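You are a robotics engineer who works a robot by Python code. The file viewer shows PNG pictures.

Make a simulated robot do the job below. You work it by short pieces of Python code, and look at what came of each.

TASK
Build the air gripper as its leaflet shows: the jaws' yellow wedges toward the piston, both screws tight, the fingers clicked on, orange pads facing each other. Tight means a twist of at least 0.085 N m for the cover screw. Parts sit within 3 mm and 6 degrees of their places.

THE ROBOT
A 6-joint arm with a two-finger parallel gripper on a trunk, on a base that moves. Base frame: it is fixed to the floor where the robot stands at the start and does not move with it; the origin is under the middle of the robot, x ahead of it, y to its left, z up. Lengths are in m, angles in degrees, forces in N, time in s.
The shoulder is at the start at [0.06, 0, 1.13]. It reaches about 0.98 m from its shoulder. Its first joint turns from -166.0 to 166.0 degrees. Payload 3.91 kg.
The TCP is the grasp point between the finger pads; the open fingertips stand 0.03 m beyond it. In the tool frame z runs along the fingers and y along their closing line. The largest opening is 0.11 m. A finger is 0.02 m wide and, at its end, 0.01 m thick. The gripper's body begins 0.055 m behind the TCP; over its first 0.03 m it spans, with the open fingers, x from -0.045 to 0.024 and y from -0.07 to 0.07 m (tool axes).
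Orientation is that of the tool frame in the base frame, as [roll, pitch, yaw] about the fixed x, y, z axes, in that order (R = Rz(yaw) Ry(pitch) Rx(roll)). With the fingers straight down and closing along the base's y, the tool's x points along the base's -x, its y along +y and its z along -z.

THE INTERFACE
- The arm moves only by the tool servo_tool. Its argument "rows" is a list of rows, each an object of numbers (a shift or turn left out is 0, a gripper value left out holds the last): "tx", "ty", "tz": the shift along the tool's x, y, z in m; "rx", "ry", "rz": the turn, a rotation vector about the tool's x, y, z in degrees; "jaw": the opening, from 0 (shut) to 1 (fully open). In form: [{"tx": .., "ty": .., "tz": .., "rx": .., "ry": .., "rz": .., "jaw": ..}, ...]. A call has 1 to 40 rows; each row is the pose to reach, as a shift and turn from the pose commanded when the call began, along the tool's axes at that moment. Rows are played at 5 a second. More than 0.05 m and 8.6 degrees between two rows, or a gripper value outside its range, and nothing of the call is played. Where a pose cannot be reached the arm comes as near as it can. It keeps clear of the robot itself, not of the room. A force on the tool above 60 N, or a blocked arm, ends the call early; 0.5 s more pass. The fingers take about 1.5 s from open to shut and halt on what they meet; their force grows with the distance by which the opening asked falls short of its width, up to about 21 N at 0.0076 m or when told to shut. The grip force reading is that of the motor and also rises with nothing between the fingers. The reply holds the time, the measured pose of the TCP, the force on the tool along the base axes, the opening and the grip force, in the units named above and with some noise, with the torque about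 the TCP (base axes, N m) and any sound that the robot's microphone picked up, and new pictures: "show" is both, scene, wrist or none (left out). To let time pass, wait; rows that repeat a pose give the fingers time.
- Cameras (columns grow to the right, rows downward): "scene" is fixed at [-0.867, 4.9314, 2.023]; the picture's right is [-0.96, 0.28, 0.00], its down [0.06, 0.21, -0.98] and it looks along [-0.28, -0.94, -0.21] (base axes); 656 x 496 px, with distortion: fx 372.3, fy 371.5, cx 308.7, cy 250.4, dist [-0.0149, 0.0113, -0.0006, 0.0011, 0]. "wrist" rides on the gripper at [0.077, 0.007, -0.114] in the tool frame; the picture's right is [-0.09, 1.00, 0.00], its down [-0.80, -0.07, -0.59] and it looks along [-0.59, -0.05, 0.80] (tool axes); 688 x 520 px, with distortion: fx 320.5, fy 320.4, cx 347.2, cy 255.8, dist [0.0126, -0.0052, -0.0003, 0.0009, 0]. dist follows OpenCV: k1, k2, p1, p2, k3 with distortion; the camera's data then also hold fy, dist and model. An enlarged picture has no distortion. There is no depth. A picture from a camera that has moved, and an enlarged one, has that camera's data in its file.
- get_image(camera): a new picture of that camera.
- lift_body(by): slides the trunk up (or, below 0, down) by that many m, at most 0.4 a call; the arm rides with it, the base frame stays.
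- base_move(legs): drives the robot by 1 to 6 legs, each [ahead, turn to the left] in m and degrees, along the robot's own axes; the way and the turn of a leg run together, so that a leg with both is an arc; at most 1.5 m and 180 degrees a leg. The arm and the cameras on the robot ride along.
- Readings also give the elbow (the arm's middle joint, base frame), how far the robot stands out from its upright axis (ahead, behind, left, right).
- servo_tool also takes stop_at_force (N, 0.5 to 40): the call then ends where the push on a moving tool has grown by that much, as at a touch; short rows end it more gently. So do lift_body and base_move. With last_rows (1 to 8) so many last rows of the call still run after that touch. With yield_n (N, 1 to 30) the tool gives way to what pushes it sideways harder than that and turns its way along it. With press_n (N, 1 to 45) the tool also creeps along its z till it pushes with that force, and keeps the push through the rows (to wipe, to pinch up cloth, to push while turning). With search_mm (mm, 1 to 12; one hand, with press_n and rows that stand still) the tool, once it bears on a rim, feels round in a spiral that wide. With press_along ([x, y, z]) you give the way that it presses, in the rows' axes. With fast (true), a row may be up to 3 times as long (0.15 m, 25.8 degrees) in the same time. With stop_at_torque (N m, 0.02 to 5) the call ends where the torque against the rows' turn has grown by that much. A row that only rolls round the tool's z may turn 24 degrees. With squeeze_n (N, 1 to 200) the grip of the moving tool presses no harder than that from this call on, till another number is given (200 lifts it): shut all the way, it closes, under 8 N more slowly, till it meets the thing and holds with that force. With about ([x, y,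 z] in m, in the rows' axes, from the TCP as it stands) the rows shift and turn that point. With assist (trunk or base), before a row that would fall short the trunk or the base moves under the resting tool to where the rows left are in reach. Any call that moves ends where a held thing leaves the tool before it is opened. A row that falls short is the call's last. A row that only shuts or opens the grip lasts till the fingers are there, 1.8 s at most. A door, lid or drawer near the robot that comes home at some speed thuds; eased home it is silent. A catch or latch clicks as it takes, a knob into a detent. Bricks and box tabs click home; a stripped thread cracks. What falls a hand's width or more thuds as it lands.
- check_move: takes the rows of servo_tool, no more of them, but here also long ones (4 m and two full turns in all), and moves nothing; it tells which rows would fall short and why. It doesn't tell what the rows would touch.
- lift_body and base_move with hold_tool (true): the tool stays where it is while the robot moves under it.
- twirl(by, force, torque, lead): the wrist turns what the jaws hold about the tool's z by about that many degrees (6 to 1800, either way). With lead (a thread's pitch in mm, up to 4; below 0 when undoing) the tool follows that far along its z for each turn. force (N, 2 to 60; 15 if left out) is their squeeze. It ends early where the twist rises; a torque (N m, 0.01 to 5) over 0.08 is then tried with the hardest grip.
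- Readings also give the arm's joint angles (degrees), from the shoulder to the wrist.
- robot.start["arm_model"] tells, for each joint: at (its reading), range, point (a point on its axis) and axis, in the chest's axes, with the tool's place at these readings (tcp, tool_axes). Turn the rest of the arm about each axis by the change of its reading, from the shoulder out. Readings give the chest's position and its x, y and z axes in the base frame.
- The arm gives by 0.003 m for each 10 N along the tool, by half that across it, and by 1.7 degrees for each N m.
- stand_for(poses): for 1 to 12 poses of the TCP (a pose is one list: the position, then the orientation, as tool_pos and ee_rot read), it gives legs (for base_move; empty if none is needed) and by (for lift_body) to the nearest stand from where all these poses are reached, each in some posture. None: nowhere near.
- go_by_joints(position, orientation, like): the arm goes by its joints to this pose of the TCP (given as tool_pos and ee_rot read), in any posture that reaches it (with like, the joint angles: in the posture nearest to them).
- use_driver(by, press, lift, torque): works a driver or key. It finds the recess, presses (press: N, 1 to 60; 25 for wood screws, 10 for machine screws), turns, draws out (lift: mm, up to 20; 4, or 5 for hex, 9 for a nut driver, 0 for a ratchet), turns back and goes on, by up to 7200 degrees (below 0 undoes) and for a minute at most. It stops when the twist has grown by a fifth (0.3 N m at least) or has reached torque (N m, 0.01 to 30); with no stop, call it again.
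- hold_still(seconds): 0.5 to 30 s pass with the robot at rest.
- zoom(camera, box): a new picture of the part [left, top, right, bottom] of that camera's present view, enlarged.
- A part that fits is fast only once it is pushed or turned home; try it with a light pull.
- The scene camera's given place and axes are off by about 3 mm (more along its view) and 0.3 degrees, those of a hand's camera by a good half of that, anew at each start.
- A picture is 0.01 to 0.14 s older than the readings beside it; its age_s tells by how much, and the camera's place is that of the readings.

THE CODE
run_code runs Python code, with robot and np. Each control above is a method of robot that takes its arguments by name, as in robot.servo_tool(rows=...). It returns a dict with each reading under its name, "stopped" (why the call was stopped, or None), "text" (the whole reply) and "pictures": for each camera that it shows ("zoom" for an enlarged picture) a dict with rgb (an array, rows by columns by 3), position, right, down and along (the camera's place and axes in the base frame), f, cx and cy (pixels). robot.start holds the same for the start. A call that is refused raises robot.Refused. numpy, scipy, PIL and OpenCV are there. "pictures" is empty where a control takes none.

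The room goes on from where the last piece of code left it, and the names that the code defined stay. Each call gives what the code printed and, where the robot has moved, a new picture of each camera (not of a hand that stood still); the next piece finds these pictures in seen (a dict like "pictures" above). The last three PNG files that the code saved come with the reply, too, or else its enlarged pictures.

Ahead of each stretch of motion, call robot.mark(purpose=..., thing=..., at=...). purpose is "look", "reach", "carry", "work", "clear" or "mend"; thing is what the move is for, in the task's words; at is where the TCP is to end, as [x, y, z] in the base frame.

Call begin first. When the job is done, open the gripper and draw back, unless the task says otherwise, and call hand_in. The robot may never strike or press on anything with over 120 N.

Request:
begin()

```text
The code runs in /workdir/runs/start0.
time_s: 0.0
tool_pos: [0.2875, -0.3193, 1.1267]
ee_rot: [-180.0, 0.0, -180.0]
wrist_force: [0.5, 0.0, -0.2]
wrist_torque: [0.01, 0.03, 0.0]
opening: 0.1102
finger_force: 0.0
joint angles: [54.6, 5.2, 0.0, 121.9, 0.0, 53.0, -54.7]
elbow: [0.1052, -0.059, 1.5226]
trunk travel left (down, up): [-0.555, 0.055]
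robot x, y, heading: [-0.0002, -0.0024, 0.1]
stands out: [0.344, 0.26, 0.263, 0.39]
chest position: [0.0004, -0.0013, 1.1291]
chest axes: [[1.0, 0.0001, 0.0], [-0.0001, 1.0, 0.0], [0.0, 0.0, 1.0]]
at 0 s; pictures: scene, wrist
```

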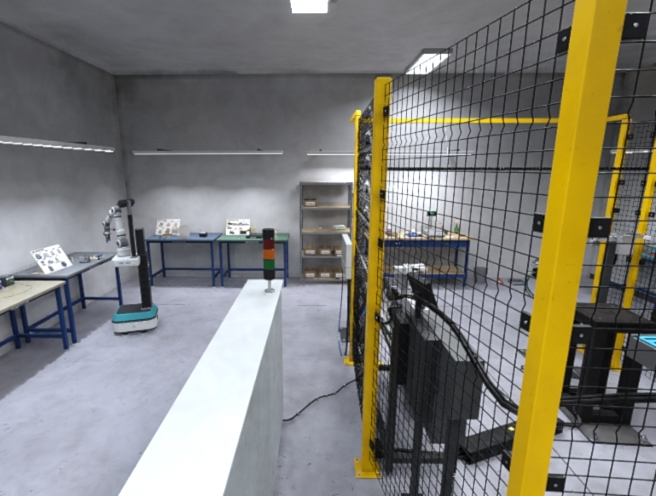

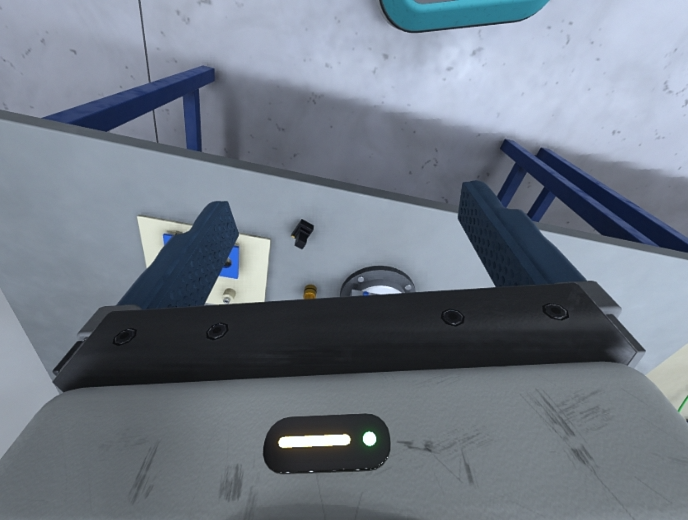

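```python
import pprint
s=robot.start
for k,v in s.items():
    if k!='pictures': print(k, v)
for c,p in s['pictures'].items():
    print(c,{k:v for k,v in p.items() if k!='rgb'})
z=robot.zoom(camera='scene',box=[0,190,170,340])
z=robot.zoom(camera='scene',box=[20,230,120,300])
z=robot.zoom(camera='wrist',box=[120,180,440,330])
```

```text
stopped None
text time_s: 0.0
tool_pos: [0.2875, -0.3193, 1.1267]
ee_rot: [-180.0, 0.0, -180.0]
wrist_force: [0.5, 0.0, -0.2]
wrist_torque: [0.01, 0.03, 0.0]
opening: 0.1102
finger_force: 0.0
joint angles: [54.6, 5.2, 0.0, 121.9, 0.0, 53.0, -54.7]
elbow: [0.1052, -0.059, 1.5226]
trunk travel left (down, up): [-0.555, 0.055]
robot x, y, heading: [-0.0002, -0.0024, 0.1]
stands out: [0.344, 0.26, 0.263, 0.39]
chest position: [0.0004, -0.0013, 1.1291]
chest axes: [[1.0, 0.0001, 0.0], [-0.0001, 1.0, 0.0], [0.0, 0.0, 1.0]]
time_s 0.0
tool_pos [0.2875, -0.3193, 1.1267]
ee_rot [-180.0, 0.0, -180.0]
wrist_force [0.5, 0.0, -0.2]
wrist_torque [0.01, 0.03, 0.0]
opening 0.1102
finger_force 0.0
joint angles [54.6, 5.2, 0.0, 121.9, 0.0, 53.0, -54.7]
elbow [0.1052, -0.059, 1.5226]
trunk travel left (down, up) [-0.555, 0.055]
robot x, y, heading [-0.0002, -0.0024, 0.1]
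stands out [0.344, 0.26, 0.263, 0.39]
chest position [0.0004, -0.0013, 1.1291]
chest axes [[1.0, 0.0001, 0.0], [-0.0001, 1.0, 0.0], [0.0, 0.0, 1.0]]
arm_model {'at': [54.65, 5.17, 0.0, 121.86, 0.0, 52.97, -54.65], 'range': [[-164.0, 164.0], [-84.0, 118.0], [0.0, 0.0], [2.0, 147.0], [-164.0, 164.0], [-115.0, 115.0], [-172.0, 172.0]], 'point': [[0.06, 0.0, -0.1598], [0.06, 0.0, 0.0002], [0.0662, -0.0088, 0.1197], [0.1026, -0.0601, 0.3951], [0.1705, -0.1558, 0.354], [0.2867, -0.3196, 0.2024], [0.2867, -0.3196, 0.1324]], 'axis': [[0.0, 0.0, -1.0], [0.8156, 0.5786, 0.0], [0.0, 0.0, 0.0], [0.8156, 0.5786, 0.0], [0.4619, -0.651, -0.6023], [0.8156, 0.5787, 0.0], [-0.0001, 0.0001, -1.0]], 'slides': [False, False, False, False, False, False, False], 'tcp': [0.2867, -0.3196, -0.0026], 'tool_axes': [[-1.0, -0.0001, 0.0001], [-0.0001, 1.0, 0.0001], [-0.0001, 0.0001, -1.0]]}
scene {'position': array([-0.867 ,  4.9314,  2.023 ]), 'right': array([-0.959 ,  0.2834,  0.    ]), 'down': array([ 0.0608,  0.2059, -0.9767]), 'along': array([-0.2768, -0.9367, -0.2147]), 'f': 372.3, 'cx': 308.7, 'cy': 250.4, 'fy': 371.5, 'dist': array([-0.0149,  0.0113, -0.0006,  0.0011,  0.    ]), 'model': 'radial', 'age_s': 0.063}
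wrist {'position': array([ 0.2094, -0.3127,  1.2406]), 'right': array([ 8.650e-02,  9.962e-01, -7.000e-04]), 'down': array([ 0.8013, -0.0692,  0.5943]), 'along': array([ 0.592 , -0.052 , -0.8043]), 'f': 320.5, 'cx': 347.2, 'cy': 255.8, 'fy': 320.4, 'dist': array([ 0.0126, -0.0052, -0.0003,  0.0009,  0.    ]), 'model': 'radial', 'age_s': 0.018}
at 0 s; pictures: 002_zoom.png, 003_zoom.png, 004_zoom.png
```

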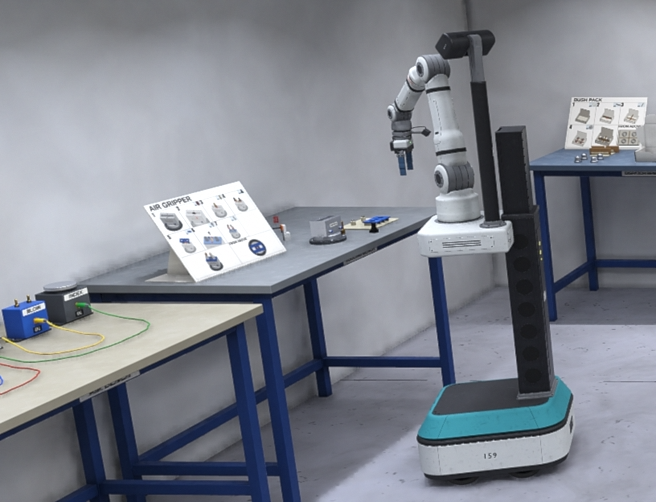

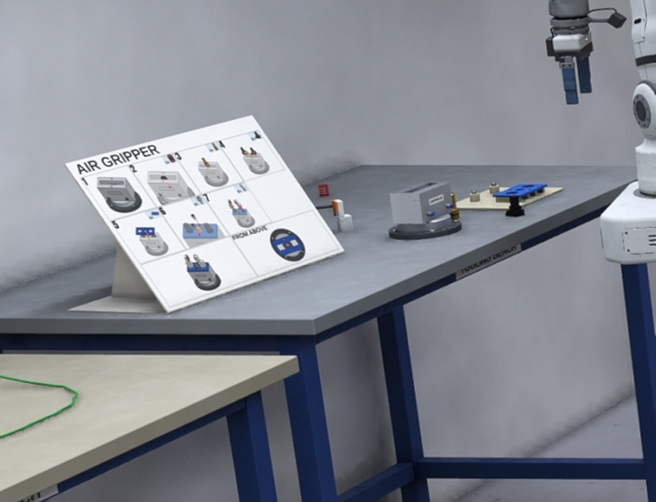

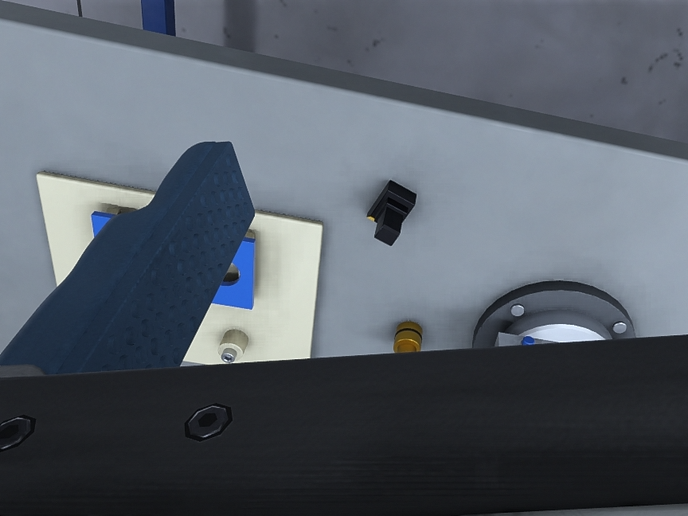

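```python
import cv2
from PIL import Image
from scipy.spatial.transform import Rotation as Rot
def ray(p,u,v):
    fx=p['f']; fy=p.get('fy',fx)
    if p.get('dist') is not None:
        K=np.array([[fx,0,p['cx']],[0,fy,p['cy']],[0,0,1]])
        x,y=cv2.undistortPoints(np.array([[[u,v]]],float),K,np.array(p['dist']))[0,0]
    else:
        x=(u-p['cx'])/fx; y=(v-p['cy'])/fy
    d=np.array(p['along'])+x*np.array(p['right'])+y*np.array(p['down'])
    return np.array(p['position']),d/np.linalg.norm(d)
def onz(p,u,v,z):
    o,d=ray(p,u,v); return o+d*(z-o[2])/d[2]
def tri(obs):
    A=np.zeros((3,3));b=np.zeros(3);R=[]
    for p,u,v in obs:
        o,d=ray(p,u,v);M=np.eye(3)-np.outer(d,d);A+=M;b+=M@o;R.append((o,M))
    X=np.linalg.solve(A,b)
    return X,[round(float(np.linalg.norm(M@(X-o))),4) for o,M in R]
def proj(p,X):
    d=np.array(X)-np.array(p['position'])
    z=d@p['along'];x=d@p['right']/z;y=d@p['down']/z
    if p.get('dist') is not None:
        k1,k2,p1,p2,k3=p['dist'];r2=x*x+y*y;f=1+k1*r2+k2*r2*r2+k3*r2**3
        x,y=x*f+2*p1*x*y+p2*(r2+2*x*x),y*f+p1*(r2+2*y*y)+2*p2*x*y
    return np.array([p['cx']+p['f']*x,p['cy']+p.get('fy',p['f'])*y])
def zoom(cam,box):
    return robot.zoom(camera=cam,box=[int(b) for b in box])['pictures']['zoom']
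sc=s['pictures']['scene'];w0=s['pictures']['wrist']
zs=zoom('scene',[20,230,120,300])
print({k:v for k,v in zs.items() if k!='rgb'})
print('finger',tri([(zs,514,212),(w0,304,226)]))
print('piston',tri([(zs,455,216),(w0,310,289)]))
z1=zoom('scene',[25,238,80,280])
z2=zoom('scene',[64,240,112,276])
```

```text
{'position': array([-0.867 ,  4.9314,  2.023 ]), 'right': array([-0.959 ,  0.2834,  0.    ]), 'down': array([ 0.0608,  0.2059, -0.9767]), 'along': array([-0.2768, -0.9367, -0.2147]), 'f': 2409.4, 'cx': 1882.7, 'cy': 154.7, 'age_s': 0.063}
finger (array([ 0.43993054, -0.39208464,  0.86106671]), [0.0062, 0.0062])
piston (array([ 0.55315103, -0.40258742,  0.85954228]), [0.0019, 0.0019])
at 0 s; pictures: 005_zoom.png, 006_zoom.png, 007_zoom.png
```

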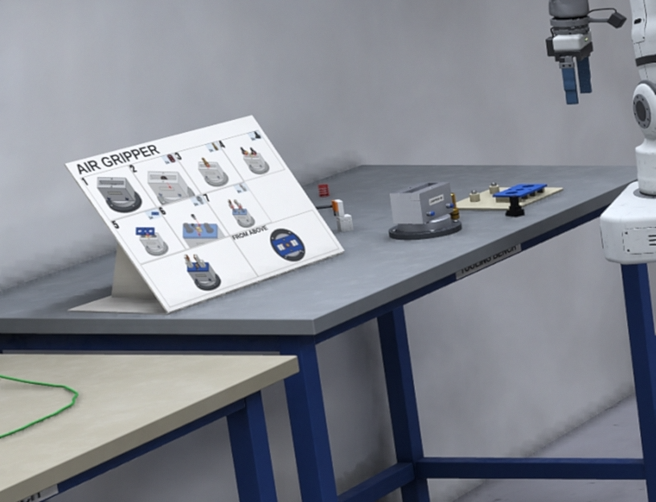

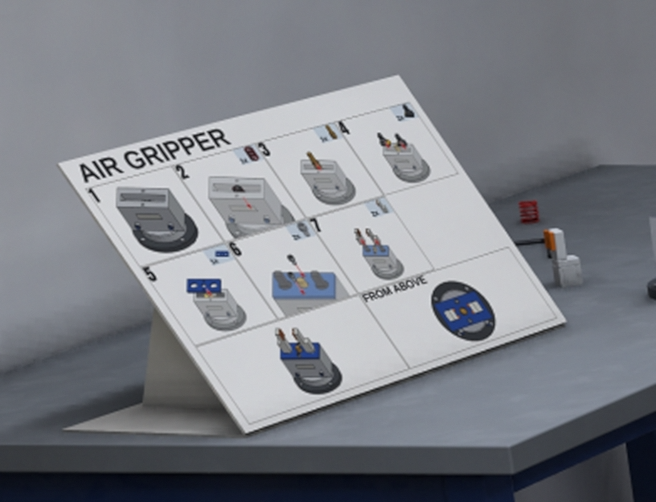

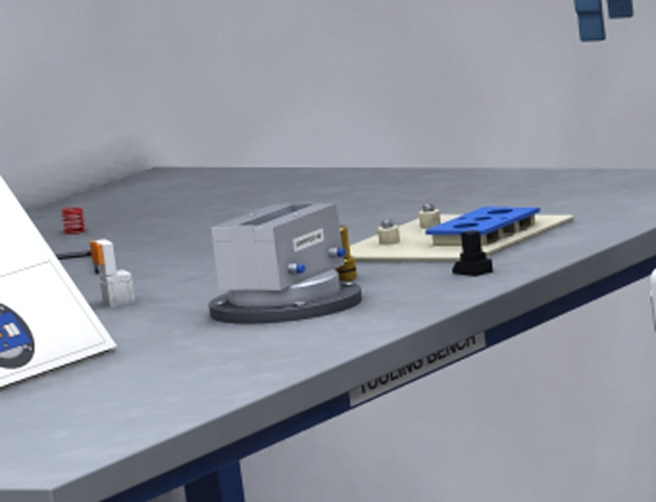

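```python
for zt in (0.84,0.85):
    print(zt)
    for n,(u,v) in dict(lf_bl=(166,312),lf_br=(344,251),corner=(316,320),housing=(425,232),spring=(323,196),fing=(346,230),jaw=(514,214),mat1=(563,189),mat2=(456,208),farcorner=(362,166)).items():
        print(n,onz(zs,u,v,zt).round(3))
    for n,(u,v) in dict(e1=(0,120),e2=(688,259),jaw=(303,228),piston=(310,290),mat1=(137,216),mat2=(270,239),hous=(378,266)).items():
        print('w',n,onz(w0,u,v,zt).round(3))
```

```text
0.84
lf_bl [0.877 0.151 0.84 ]
lf_br [ 0.709 -0.241  0.84 ]
corner [0.607 0.283 0.84 ]
housing [ 0.601 -0.365  0.84 ]
spring [ 0.897 -0.776  0.84 ]
fing [ 0.758 -0.428  0.84 ]
jaw [ 0.468 -0.483  0.84 ]
mat1 [ 0.423 -0.704  0.84 ]
mat2 [ 0.597 -0.575  0.84 ]
farcorner [ 0.907 -1.082  0.84 ]
w e1 [ 0.271 -0.73   0.84 ]
w e2 [0.556 0.187 0.84 ]
w jaw [ 0.448 -0.399  0.84 ]
w piston [ 0.57  -0.407  0.84 ]
w mat1 [ 0.409 -0.63   0.84 ]
w mat2 [ 0.463 -0.451  0.84 ]
w hous [ 0.529 -0.292  0.84 ]
0.85
lf_bl [0.862 0.192 0.85 ]
lf_br [ 0.696 -0.197  0.85 ]
corner [0.594 0.323 0.85 ]
housing [ 0.589 -0.32   0.85 ]
spring [ 0.882 -0.728  0.85 ]
fing [ 0.744 -0.383  0.85 ]
jaw [ 0.457 -0.437  0.85 ]
mat1 [ 0.412 -0.656  0.85 ]
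mat2 [ 0.584 -0.529  0.85 ]
farcorner [ 0.892 -1.031  0.85 ]
w e1 [ 0.269 -0.719  0.85 ]
w e2 [0.547 0.174 0.85 ]
w jaw [ 0.442 -0.396  0.85 ]
w piston [ 0.561 -0.405  0.85 ]
w mat1 [ 0.404 -0.622  0.85 ]
w mat2 [ 0.457 -0.448  0.85 ]
w hous [ 0.521 -0.292  0.85 ]
at 0 s; pictures: none, as the robot has not moved
```

```python
def Rof(e): return Rot.from_euler('xyz',e,degrees=True).as_matrix()
def Eof(R): return Rot.from_matrix(R).as_euler('xyz',degrees=True)
def Rz(a): return Rot.from_euler('z',a,degrees=True).as_matrix()
def Ry(a): return Rot.from_euler('y',a,degrees=True).as_matrix()
def Rx(a): return Rot.from_euler('x',a,degrees=True).as_matrix()
R0=Rof([180,0,180])
def Rd(yaw=0,tilt=0): return Rz(yaw)@Ry(-tilt)@R0   # tilt>0: fingers point forward (away from camera side)
Rs=Rof(s['ee_rot']);Ps=np.array(s['tool_pos'])
camP=Rs.T@(w0['position']-Ps);camR=Rs.T@np.array([w0['right'],w0['down'],w0['along']]).T
print(camP,camR)
def fakecam(P,R):
    C=R@camR
    d=dict(w0);d.update(position=np.array(P)+R@camP,right=C[:,0],down=C[:,1],along=C[:,2]);return d
pts=dict(lbl=[.855,.21,.855],lbr=[.69,-.18,.855],ltl=[1.04,.13,1.07],ltr=[.875,-.26,1.07],hous=[.58,-.3,.9],spring=[.875,-.71,.86],fing=[.74,-.37,.86],jaw=[.445,-.4,.86],mat=[.49,-.56,.86],back=[1.0,-.45,.86])
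ims=[]
for P,yaw,t in [([.42,-.27,1.25],-5,30),([.42,-.27,1.3],-10,35),([.45,-.25,1.3],-10,25),([.40,-.2,1.25],-10,38)]:
    c=fakecam(P,Rd(yaw,t));im=w0['rgb'].copy()
    for n,X in pts.items():
        u,v=proj(c,X);cv2.circle(im,(int(u),int(v)),4,(255,0,0),-1);cv2.putText(im,n,(int(u),int(v)),0,.5,(255,0,0),1)
    ims.append(im)
Image.fromarray(np.vstack([np.hstack(ims[:2]),np.hstack(ims[2:])])).save('a.png')
```

```text
[ 0.0781  0.0066 -0.1139] [[-8.650e-02 -8.013e-01 -5.920e-01]
 [ 9.962e-01 -6.920e-02 -5.200e-02]
 [ 7.000e-04 -5.943e-01  8.043e-01]]
at 0 s; pictures: a.png
```

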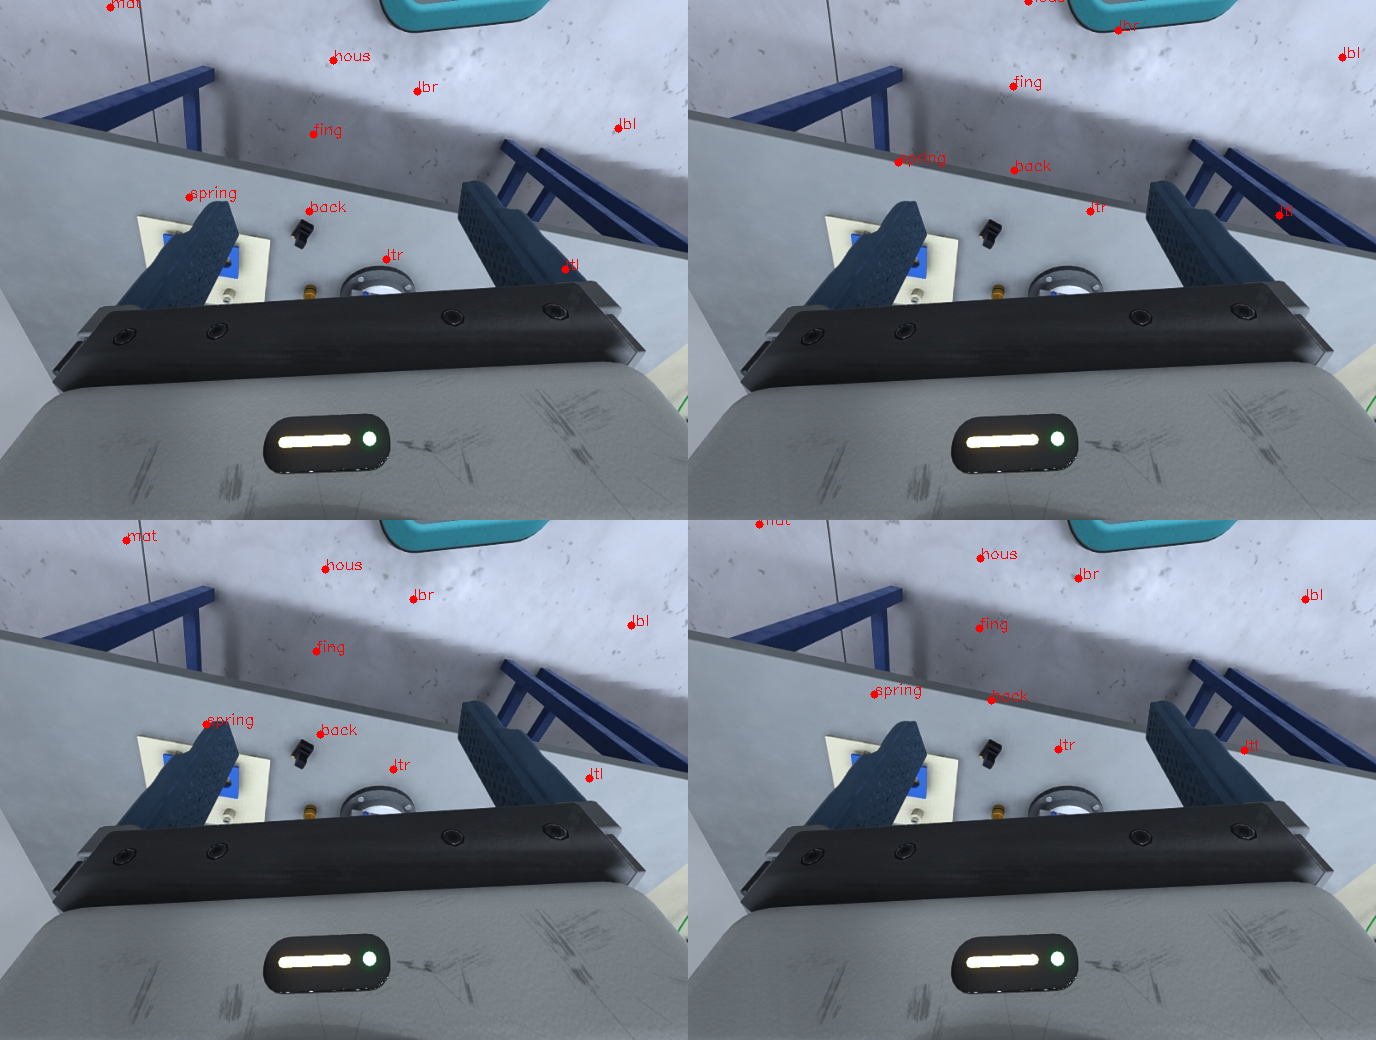

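```python
S=dict(P=Ps.copy(),R=Rs.copy(),jaw=1.0,last=s)   # commanded pose as I track it
def upd(r,P=None,R=None):
    S['last']=r
    if P is None or r['stopped']:
        S['P']=np.array(r['tool_pos']);S['R']=Rof(r['ee_rot'])
    else:
        S['P']=np.array(P,float);S['R']=np.array(R)
def brief(r):
    print('t',r['time_s'],'pos',r['tool_pos'],'rot',r['ee_rot'],'F',r['wrist_force'],'T',r['wrist_torque'],'open',r['opening'],'ff',r['finger_force'],'stop',r['stopped'],'J',r['joint angles'])
    known=('time_s','tool_pos','ee_rot','wrist_force','wrist_torque','opening','finger_force','joint angles','elbow','trunk travel','robot x','stands out','chest ')
    for l in r['text'].split('\n'):
        if not l.startswith(known): print('   >',l)
def row(P,R,jaw=None,P0=None,Rr=None):
    P0=S['P'] if P0 is None else P0; Rr=S['R'] if Rr is None else Rr
    t=Rr.T@(np.array(P)-P0);rv=Rot.from_matrix(Rr.T@R).as_rotvec(degrees=True)
    d=dict(tx=float(t[0]),ty=float(t[1]),tz=float(t[2]),rx=float(rv[0]),ry=float(rv[1]),rz=float(rv[2]))
    if jaw is not None:d['jaw']=float(np.clip(jaw,0,1))
    return d
def plan(wps,step=0.04,ang=7.5,smooth=True):
    # wps: list of (P,R,jaw or None[,step]); returns list of (P,R,jaw)
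    out=[];P0,Ra,j0=S['P'],S['R'],S['jaw']
    for w in wps:
        P,R,j=np.array(w[0],float),w[1],w[2]; st=w[3] if len(w)>3 else step
        if R is None:R=Ra
        rv=Rot.from_matrix(Ra.T@R).as_rotvec()
        n=max(1,int(np.ceil(max(np.linalg.norm(P-P0)/st,np.degrees(np.linalg.norm(rv))/ang)-1e-9)))
        for i in range(1,n+1):
            f=i/n
            out.append((P0+(P-P0)*f,Ra@Rot.from_rotvec(rv*f).as_matrix(),None if j is None else j0+(j-j0)*f))
        P0,Ra=P,R
        if j is not None:j0=j
    return out
def go(wps,step=0.04,ang=7.5,quiet=False,**kw):
    pl=plan(wps,step,ang)
    while pl:
        ch,pl=pl[:40],pl[40:]
        r=robot.servo_tool(rows=[row(*c) for c in ch],**kw)
        upd(r,ch[-1][0],ch[-1][1])
        js=[c[2] for c in ch if c[2] is not None]
        if js:S['jaw']=js[-1]
        if r['stopped']:break
    if not quiet:brief(r)
    return r
def chk(wps):
    r=robot.check_move(rows=[row(w[0],w[1]) for w in wps]);print(r['text']);return r
P=[.42,-.21,1.26];R=Rd(-10,36)
chk([(P,R)])
robot.mark(purpose='look',thing='leaflet and parts of the air gripper',at=P)
r=go([(P,R,None)])
```

```text
every row is in reach
t 1.7 pos [0.4207, -0.2114, 1.2634] rot [-179.6, 35.9, 170.1] F [0.0, -0.2, -0.6] T [-0.02, 0.01, -0.02] open 0.1102 ff 0.1 stop None J [37.9, -12.7, 0.0, 124.0, 25.4, 38.9, -43.4]
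   > joints allow a turn about the tool's z of: [210.0, -120.0]
at 2 s; pictures: scene, wrist
```

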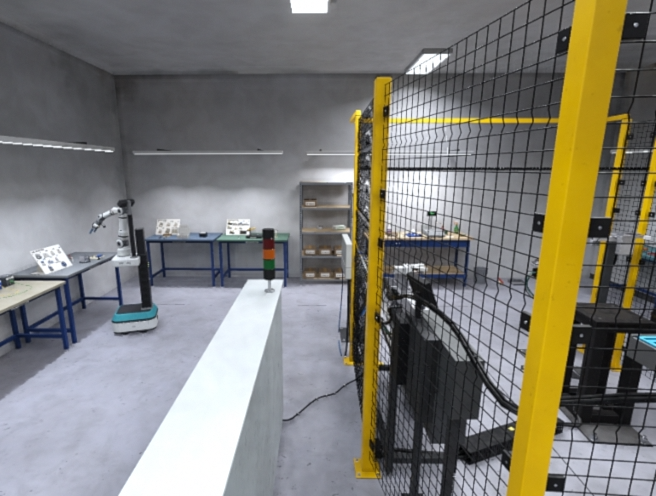

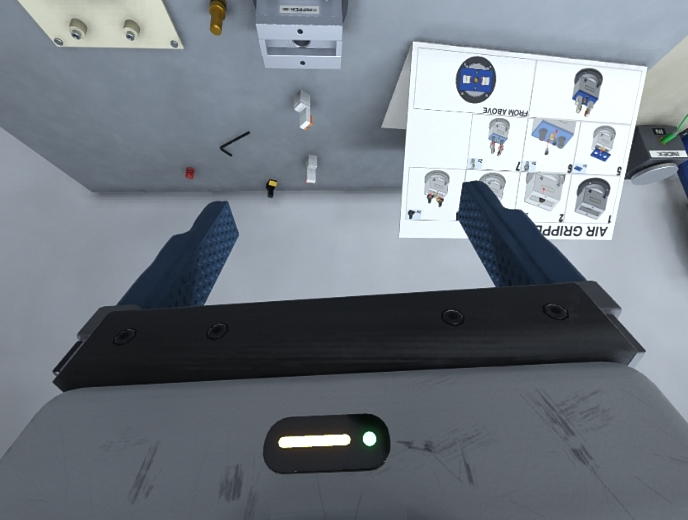

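```python
w1=seen['wrist']
def flip(p): return np.ascontiguousarray(p['rgb'][::-1,::-1])
def zc(u,v,w=114,cam='wrist'):
    W,H=(688,520) if cam=='wrist' else (656,496)
    h=w*H/W
    l=np.clip(u-w/2,0,W-w);t=np.clip(v-h/2,0,H-h)
    return zoom(cam,[round(l),round(t),round(l+w),round(t+h)])
def sheet(ims,name,cols=2):
    H=max(i.shape[0] for i in ims);W=max(i.shape[1] for i in ims)
    rows=int(np.ceil(len(ims)/cols));o=np.zeros((rows*H,cols*W,3),np.uint8)
    for k,i in enumerate(ims):o[k//cols*H:k//cols*H+i.shape[0],k%cols*W:k%cols*W+i.shape[1]]=i
    Image.fromarray(o).save(name)
sheet([flip(zc(u,v,76)) for u,v in [(594,198),(545,195),(490,195),(434,194)]],'a.png')
sheet([flip(zc(u,v,76)) for u,v in [(602,147),(550,146),(497,143),(588,90)]],'b.png')
sheet([flip(zc(u,v,w)) for u,v,w in [(476,82,76),(300,40,110),(300,140,140),(230,160,130)]],'c.png')
```

```text
at 2 s; pictures: a.png, b.png, c.png
```

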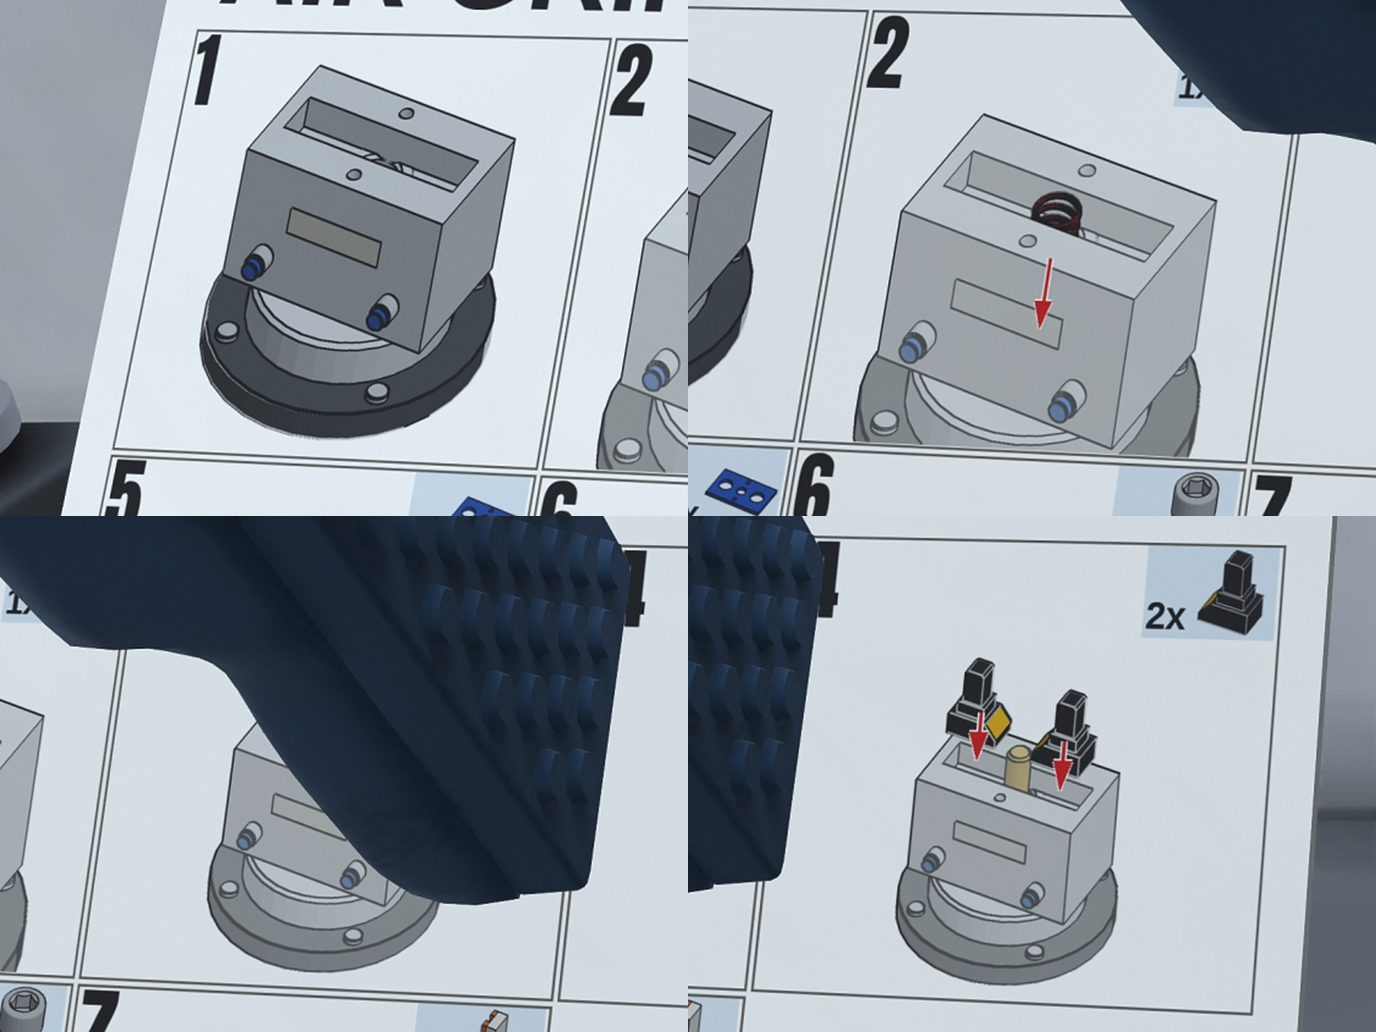

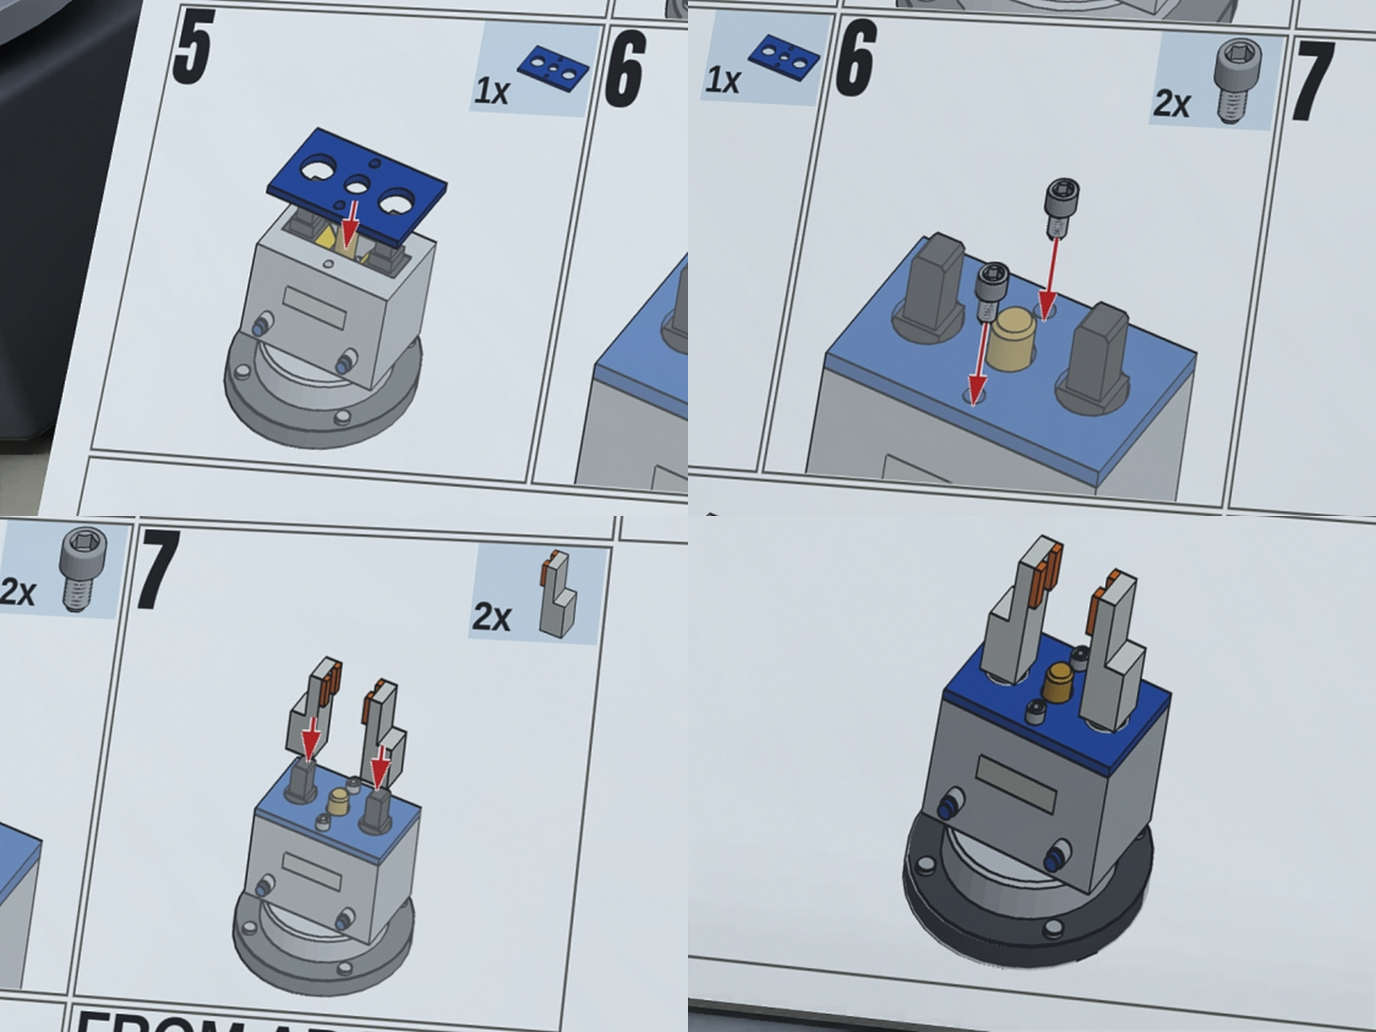

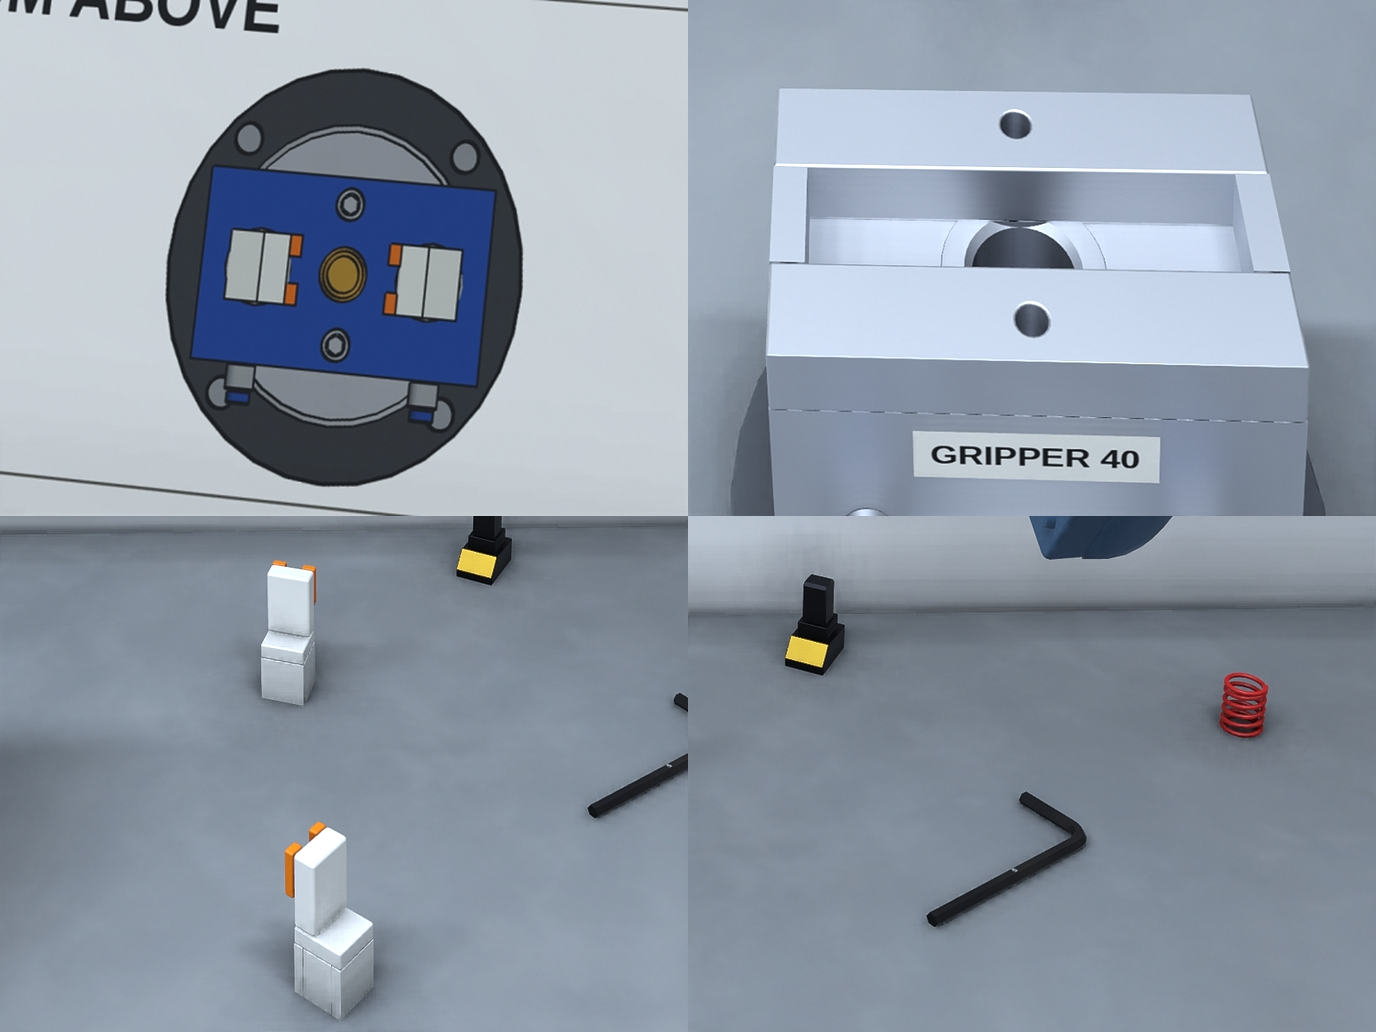

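```python
zA=zc(300,40,114);zB=zc(300,135,140);zC=zc(230,160,130);zD=zc(140,40,200)
sheet([zA['rgb'],zB['rgb'],zC['rgb'],zD['rgb']],'a.png')
for n,(u,v) in dict(spring=(189,169),jaw2=(271,183),f1=(302,95),f2=(312,158),key=(222,149),bk=(92,192)).items():
    print(n,onz(w1,u,v,.855).round(3))
zz=zc(125,265,160,'scene');sheet([zz['rgb'],zc(125,262,60,'scene')['rgb']],'b.png')
print(r['text'])
```

```text
spring [ 0.862 -0.7    0.855]
jaw2 [ 0.984 -0.545  0.855]
f1 [ 0.729 -0.354  0.855]
f2 [ 0.913 -0.403  0.855]
key [ 0.819 -0.58   0.855]
bk [ 0.874 -1.01   0.855]
time_s: 1.7
tool_pos: [0.4207, -0.2114, 1.2634]
ee_rot: [-179.6, 35.9, 170.1]
wrist_force: [0.0, -0.2, -0.6]
wrist_torque: [-0.02, 0.01, -0.02]
opening: 0.1102
finger_force: 0.1
joint angles: [37.9, -12.7, 0.0, 124.0, 25.4, 38.9, -43.4]
elbow: [0.0189, 0.0323, 1.5281]
joints allow a turn about the tool's z of: [210.0, -120.0]
trunk travel left (down, up): [-0.555, 0.055]
robot x, y, heading: [-0.0002, -0.0024, 0.1]
stands out: [0.457, 0.26, 0.263, 0.282]
chest position: [0.0006, -0.0015, 1.1291]
chest axes: [[1.0, 0.0001, -0.0002], [-0.0001, 1.0, 0.0002], [0.0002, -0.0002, 1.0]]
at 2 s; pictures: a.png, b.png
```

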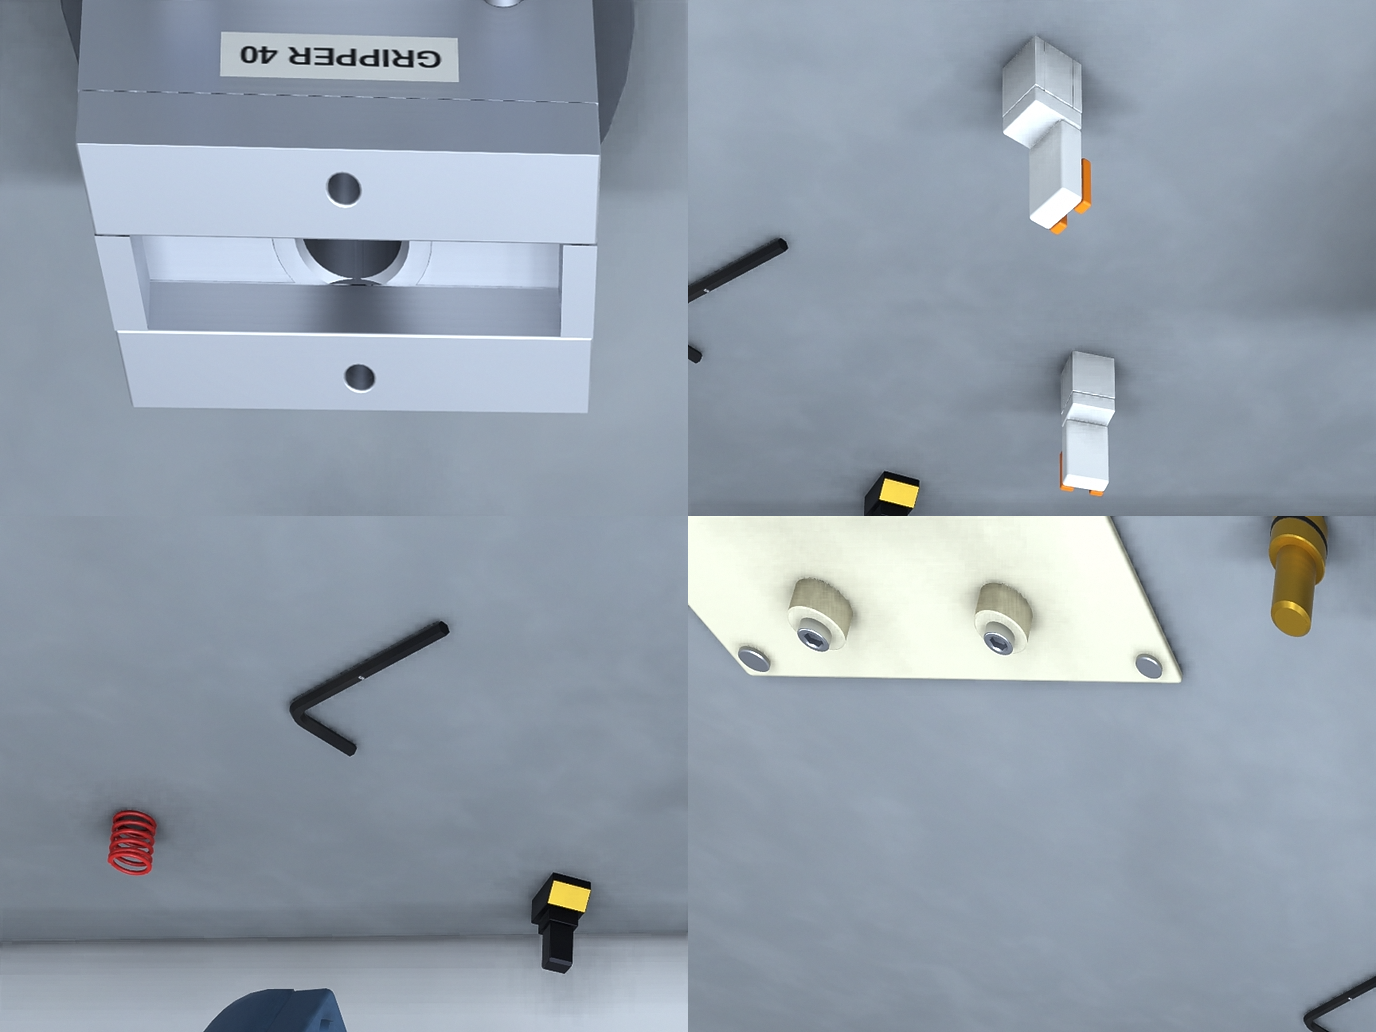

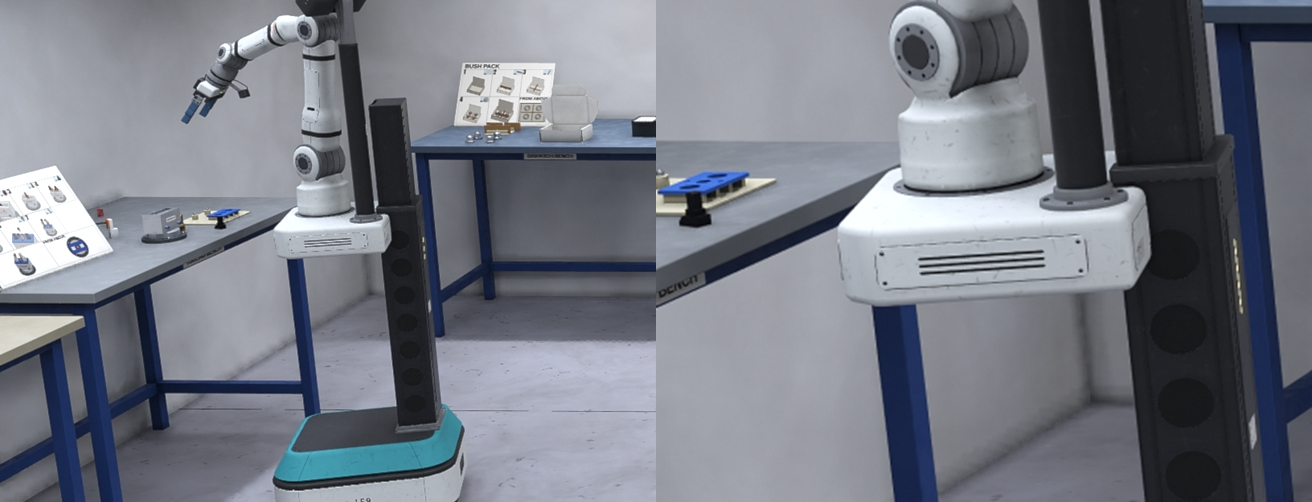

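```python
zp=zc(125,262,60,'scene')
for z in (0.94,0.95,0.96,0.97):
    print(z,[onz(zp,u,v,z).round(3) for u,v in [(319,182),(200,226),(237,168),(490,208)]])
o,d=ray(zp,215,305);print('bottom',[ (o+d*(y-o[1])/d[1]).round(3) for y in (0.15,0.2)])
# triangulate table height
print('housing hole?', 'spring',tri([(z2,73,232),(zC,134,304)]))
print('f1',tri([(z2,117,301),(zB,354,62)]))
print('screw1',tri([(z2,388,221),(zD,310,126),(w0,226.2,296.3)]))
print('pistontop',tri([(z2,343,226),(zD,602,104)]))
for u,v in [(0,424),(688,416)]: print('back',onz(zC,u,v,.855).round(3))
for u,v in [(0,120),(200,160),(400,201),(688,259)]: print('front',onz(w0,u,v,.855).round(3))
zw=zc(50,265,130,'scene');Image.fromarray(zw['rgb']).save('a.png')
zw2=zc(90,180,160);Image.fromarray(zw2['rgb']).save('b.png')
def pose(P,R): return [float(x) for x in list(P)+list(Eof(R))]
print(robot.stand_for(poses=[pose([.862,-.7,.89],Rd(-30)),pose([.984,-.545,.91],Rd(-30)),pose([.442,-.396,.91],Rd(-30)),pose([.58,-.3,1.0],Rd(-17))])['text'])
```

```text
0.94 [array([ 0.088, -0.155,  0.94 ]), array([0.176, 0.044, 0.94 ]), array([ 0.195, -0.263,  0.94 ]), array([-0.124,  0.043,  0.94 ])]
0.95 [array([ 0.079, -0.108,  0.95 ]), array([0.167, 0.089, 0.95 ]), array([ 0.185, -0.215,  0.95 ]), array([-0.131,  0.088,  0.95 ])]
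0.96 [array([ 0.07 , -0.061,  0.96 ]), array([0.157, 0.134, 0.96 ]), array([ 0.175, -0.167,  0.96 ]), array([-0.138,  0.133,  0.96 ])]
0.97 [array([ 0.061, -0.014,  0.97 ]), array([0.147, 0.179, 0.97 ]), array([ 0.165, -0.119,  0.97 ]), array([-0.144,  0.178,  0.97 ])]
bottom [array([0.148, 0.15 , 0.873]), array([0.137, 0.2  , 0.885])]
housing hole? spring (array([ 0.87000823, -0.70181296,  0.85318281]), [0.0035, 0.0035])
f1 (array([ 0.73339469, -0.35385701,  0.85599261]), [0.0044, 0.0044])
screw1 (array([ 0.54235675, -0.52904488,  0.88094567]), [0.0051, 0.0009, 0.0053])
pistontop (array([ 0.55035887, -0.39827415,  0.90890695]), [0.0009, 0.0009])
back [ 0.932 -0.834  0.855]
back [ 1.04  -0.499  0.855]
front [ 0.268 -0.714  0.855]
front [ 0.333 -0.504  0.855]
front [ 0.409 -0.26   0.855]
front [0.543 0.168 0.855]
legs: [[0.0, -50.2], [0.5858, 0.0], [0.0, 50.2]]
by: -0.4
at 2 s; pictures: scene, wrist, a.png, b.png
```

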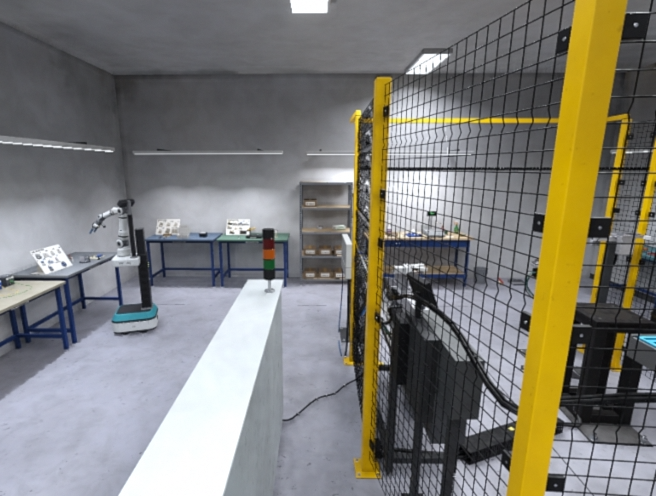

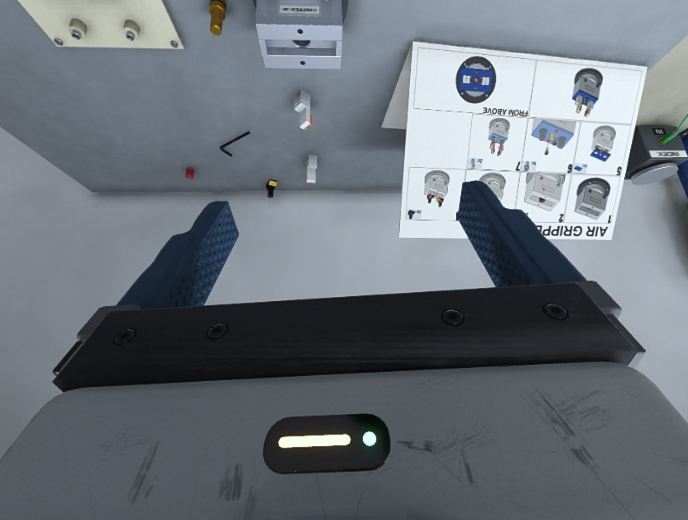

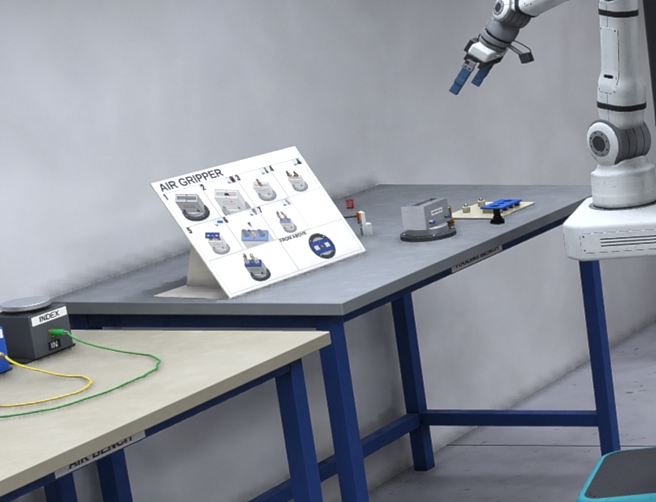

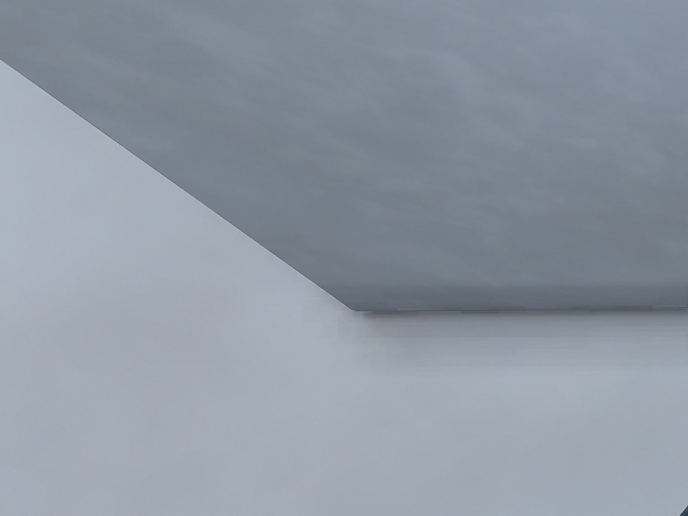

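```python
from scipy.optimize import least_squares
am=s['arm_model']
def fk(q):
    R=np.eye(3);t=np.zeros(3);pts=[]
    for i in range(7):
        a=np.array(am['axis'][i]);p=np.array(am['point'][i]);pts.append(R@p+t)
        if np.linalg.norm(a)<.5:continue
        Ri=Rot.from_rotvec(a/np.linalg.norm(a)*np.radians(q[i]-am['at'][i])).as_matrix()
        t=t+R@(p-Ri@p);R=R@Ri
    return R@np.array(am['tcp'])+t,R@np.array(am['tool_axes']).T,pts
def ik(P,R,chest=None,q0=None):
    if chest is None: chest=(np.array(S['last']['chest position']),np.array(S['last']['chest axes']).T)
    Pc=chest[1].T@(np.array(P)-chest[0]);Rc=chest[1].T@R
    if q0 is None:
        q0=[-np.degrees(np.arctan2(Pc[1],Pc[0]-.06)),30,0,100,0,50,0]
        yaw=np.degrees(np.arctan2(-Rc[0,1],Rc[1,1]));q0[6]=-q0[0]-yaw
    idx=[0,1,3,4,5,6]
    def f(x):
        q=np.zeros(7);q[idx]=x;p,r,_=fk(q)
        return np.r_[(p-Pc)*5,Rot.from_matrix(r.T@Rc).as_rotvec()]
    o=least_squares(f,np.array(q0,float)[idx]);q=np.zeros(7);q[idx]=o.x
    return q.round(0),round(float(np.linalg.norm(o.fun)),3)
# rough housing and headings
for z in (.925,.93,.935):
    c=[onz(zA,u,v,z) for u,v in [(77,142),(600,155),(588,412),(134,406)]]
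    print(z,np.mean(c,0).round(4),np.linalg.norm(c[1]-c[0]),np.linalg.norm(c[2]-c[1]),np.degrees(np.arctan2(*(c[1]-c[0])[1::-1])))
def az(a,b): return np.degrees(np.arctan2(b[1]-a[1],b[0]-a[0]))
a,b=onz(zC,553,357,.855),onz(zC,591,362,.855);print('jaw2 front edge',a,b,az(a,b),np.linalg.norm(a-b))
a,b,c=[onz(zB,u,v,.855) for u,v in [(315,68),(349,35),(393,62)]];print('f1',az(a,b),az(b,c),np.linalg.norm(a-b),np.linalg.norm(c-b))
a,b=[onz(zB,u,v,.855) for u,v in [(385,351),(426,357)]];print('f2',az(a,b),np.linalg.norm(a-b))
ch=(np.array([.25,-.075,1.129]),Rz(-17.3))
for n,P,y,t in [('spring',[.865,-.7,.9],-45,25),('spring',[.865,-.7,.9],-45,30),('jaw2',[.985,-.545,.91],-48,25),('jaw2',[.985,-.545,.91],-48,30),('jaw1',[.442,-.396,.91],-35,0),('h',[.57,-.3,.96],-17,0),('h',[.57,-.3,.96],-17,25),('h',[.57,-.3,.96],-60,25),('h',[.57,-.3,.96],-107,25),('h',[.56,-.33,.97],-107,25),('h',[.58,-.27,.97],-107,0),('h',[.56,-.33,.99],73,0),('f2',[.915,-.403,.93],-35,0)]:
    print(n,y,t,ik(P,Rd(y,t),ch))
```

```text
0.925 [ 0.5898 -0.2988  0.925 ] 0.10381087342834729 0.060493925158570404 72.20019329877277
0.93 [ 0.5859 -0.2973  0.93  ] 0.10246442889620269 0.05970930874925048 72.20019329877279
0.935 [ 0.5821 -0.2958  0.935 ] 0.10111798436405814 0.05892469233993045 72.20019329877279
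jaw2 front edge [ 0.96441931 -0.53858721  0.855     ] [ 0.97464252 -0.52310109  0.855     ] 56.56907298507251 0.018556227418892554
f1 120.78690749665438 33.255674545931505 0.020654180644230403 0.019573155721583208
f2 58.027610443713655 0.01989693270668524
spring -45 25 (array([30., 71.,  0., 46.,  2., 38., -4.]), 0.0)
spring -45 30 (array([30., 69.,  0., 53.,  3., 29., -5.]), 0.0)
jaw2 -48 25 (array([ 15.,  69.,   0.,  49., -11.,  38.,  23.]), 0.0)
jaw2 -48 30 (array([ 14.,  67.,   0.,  55., -16.,  30.,  29.]), 0.0)
jaw1 -35 0 (array([ 49.,  27.,   0., 141.,  -0.,  12., -31.]), 0.0)
h -17 0 (array([ 21.,  19.,   0., 140.,  -0.,  21., -21.]), 0.0)
h -17 25 (array([ 28.,  16.,   0., 153., -46., -16.,  18.]), 0.0)
h -60 25 (array([ 14.,  16.,   0., 153.,  47., -16., -19.]), 0.0)
h -107 25 (array([  6.,  20.,   0., 144., -64.,  28., 144.]), 0.0)
h -107 25 (array([ 12.,  19.,   0., 143., -64.,  27., 138.]), 0.0)
h -107 0 (array([ 16.,  16.,   0., 141.,  -0.,  23.,  74.]), 0.0)
h 73 0 (array([  26.,   15.,    0.,  137.,   -0.,   28., -116.]), 0.0)
f2 -35 0 (array([10., 57.,  0., 68.,  0., 55.,  8.]), 0.0)
at 2 s; pictures: none, as the robot has not moved
```

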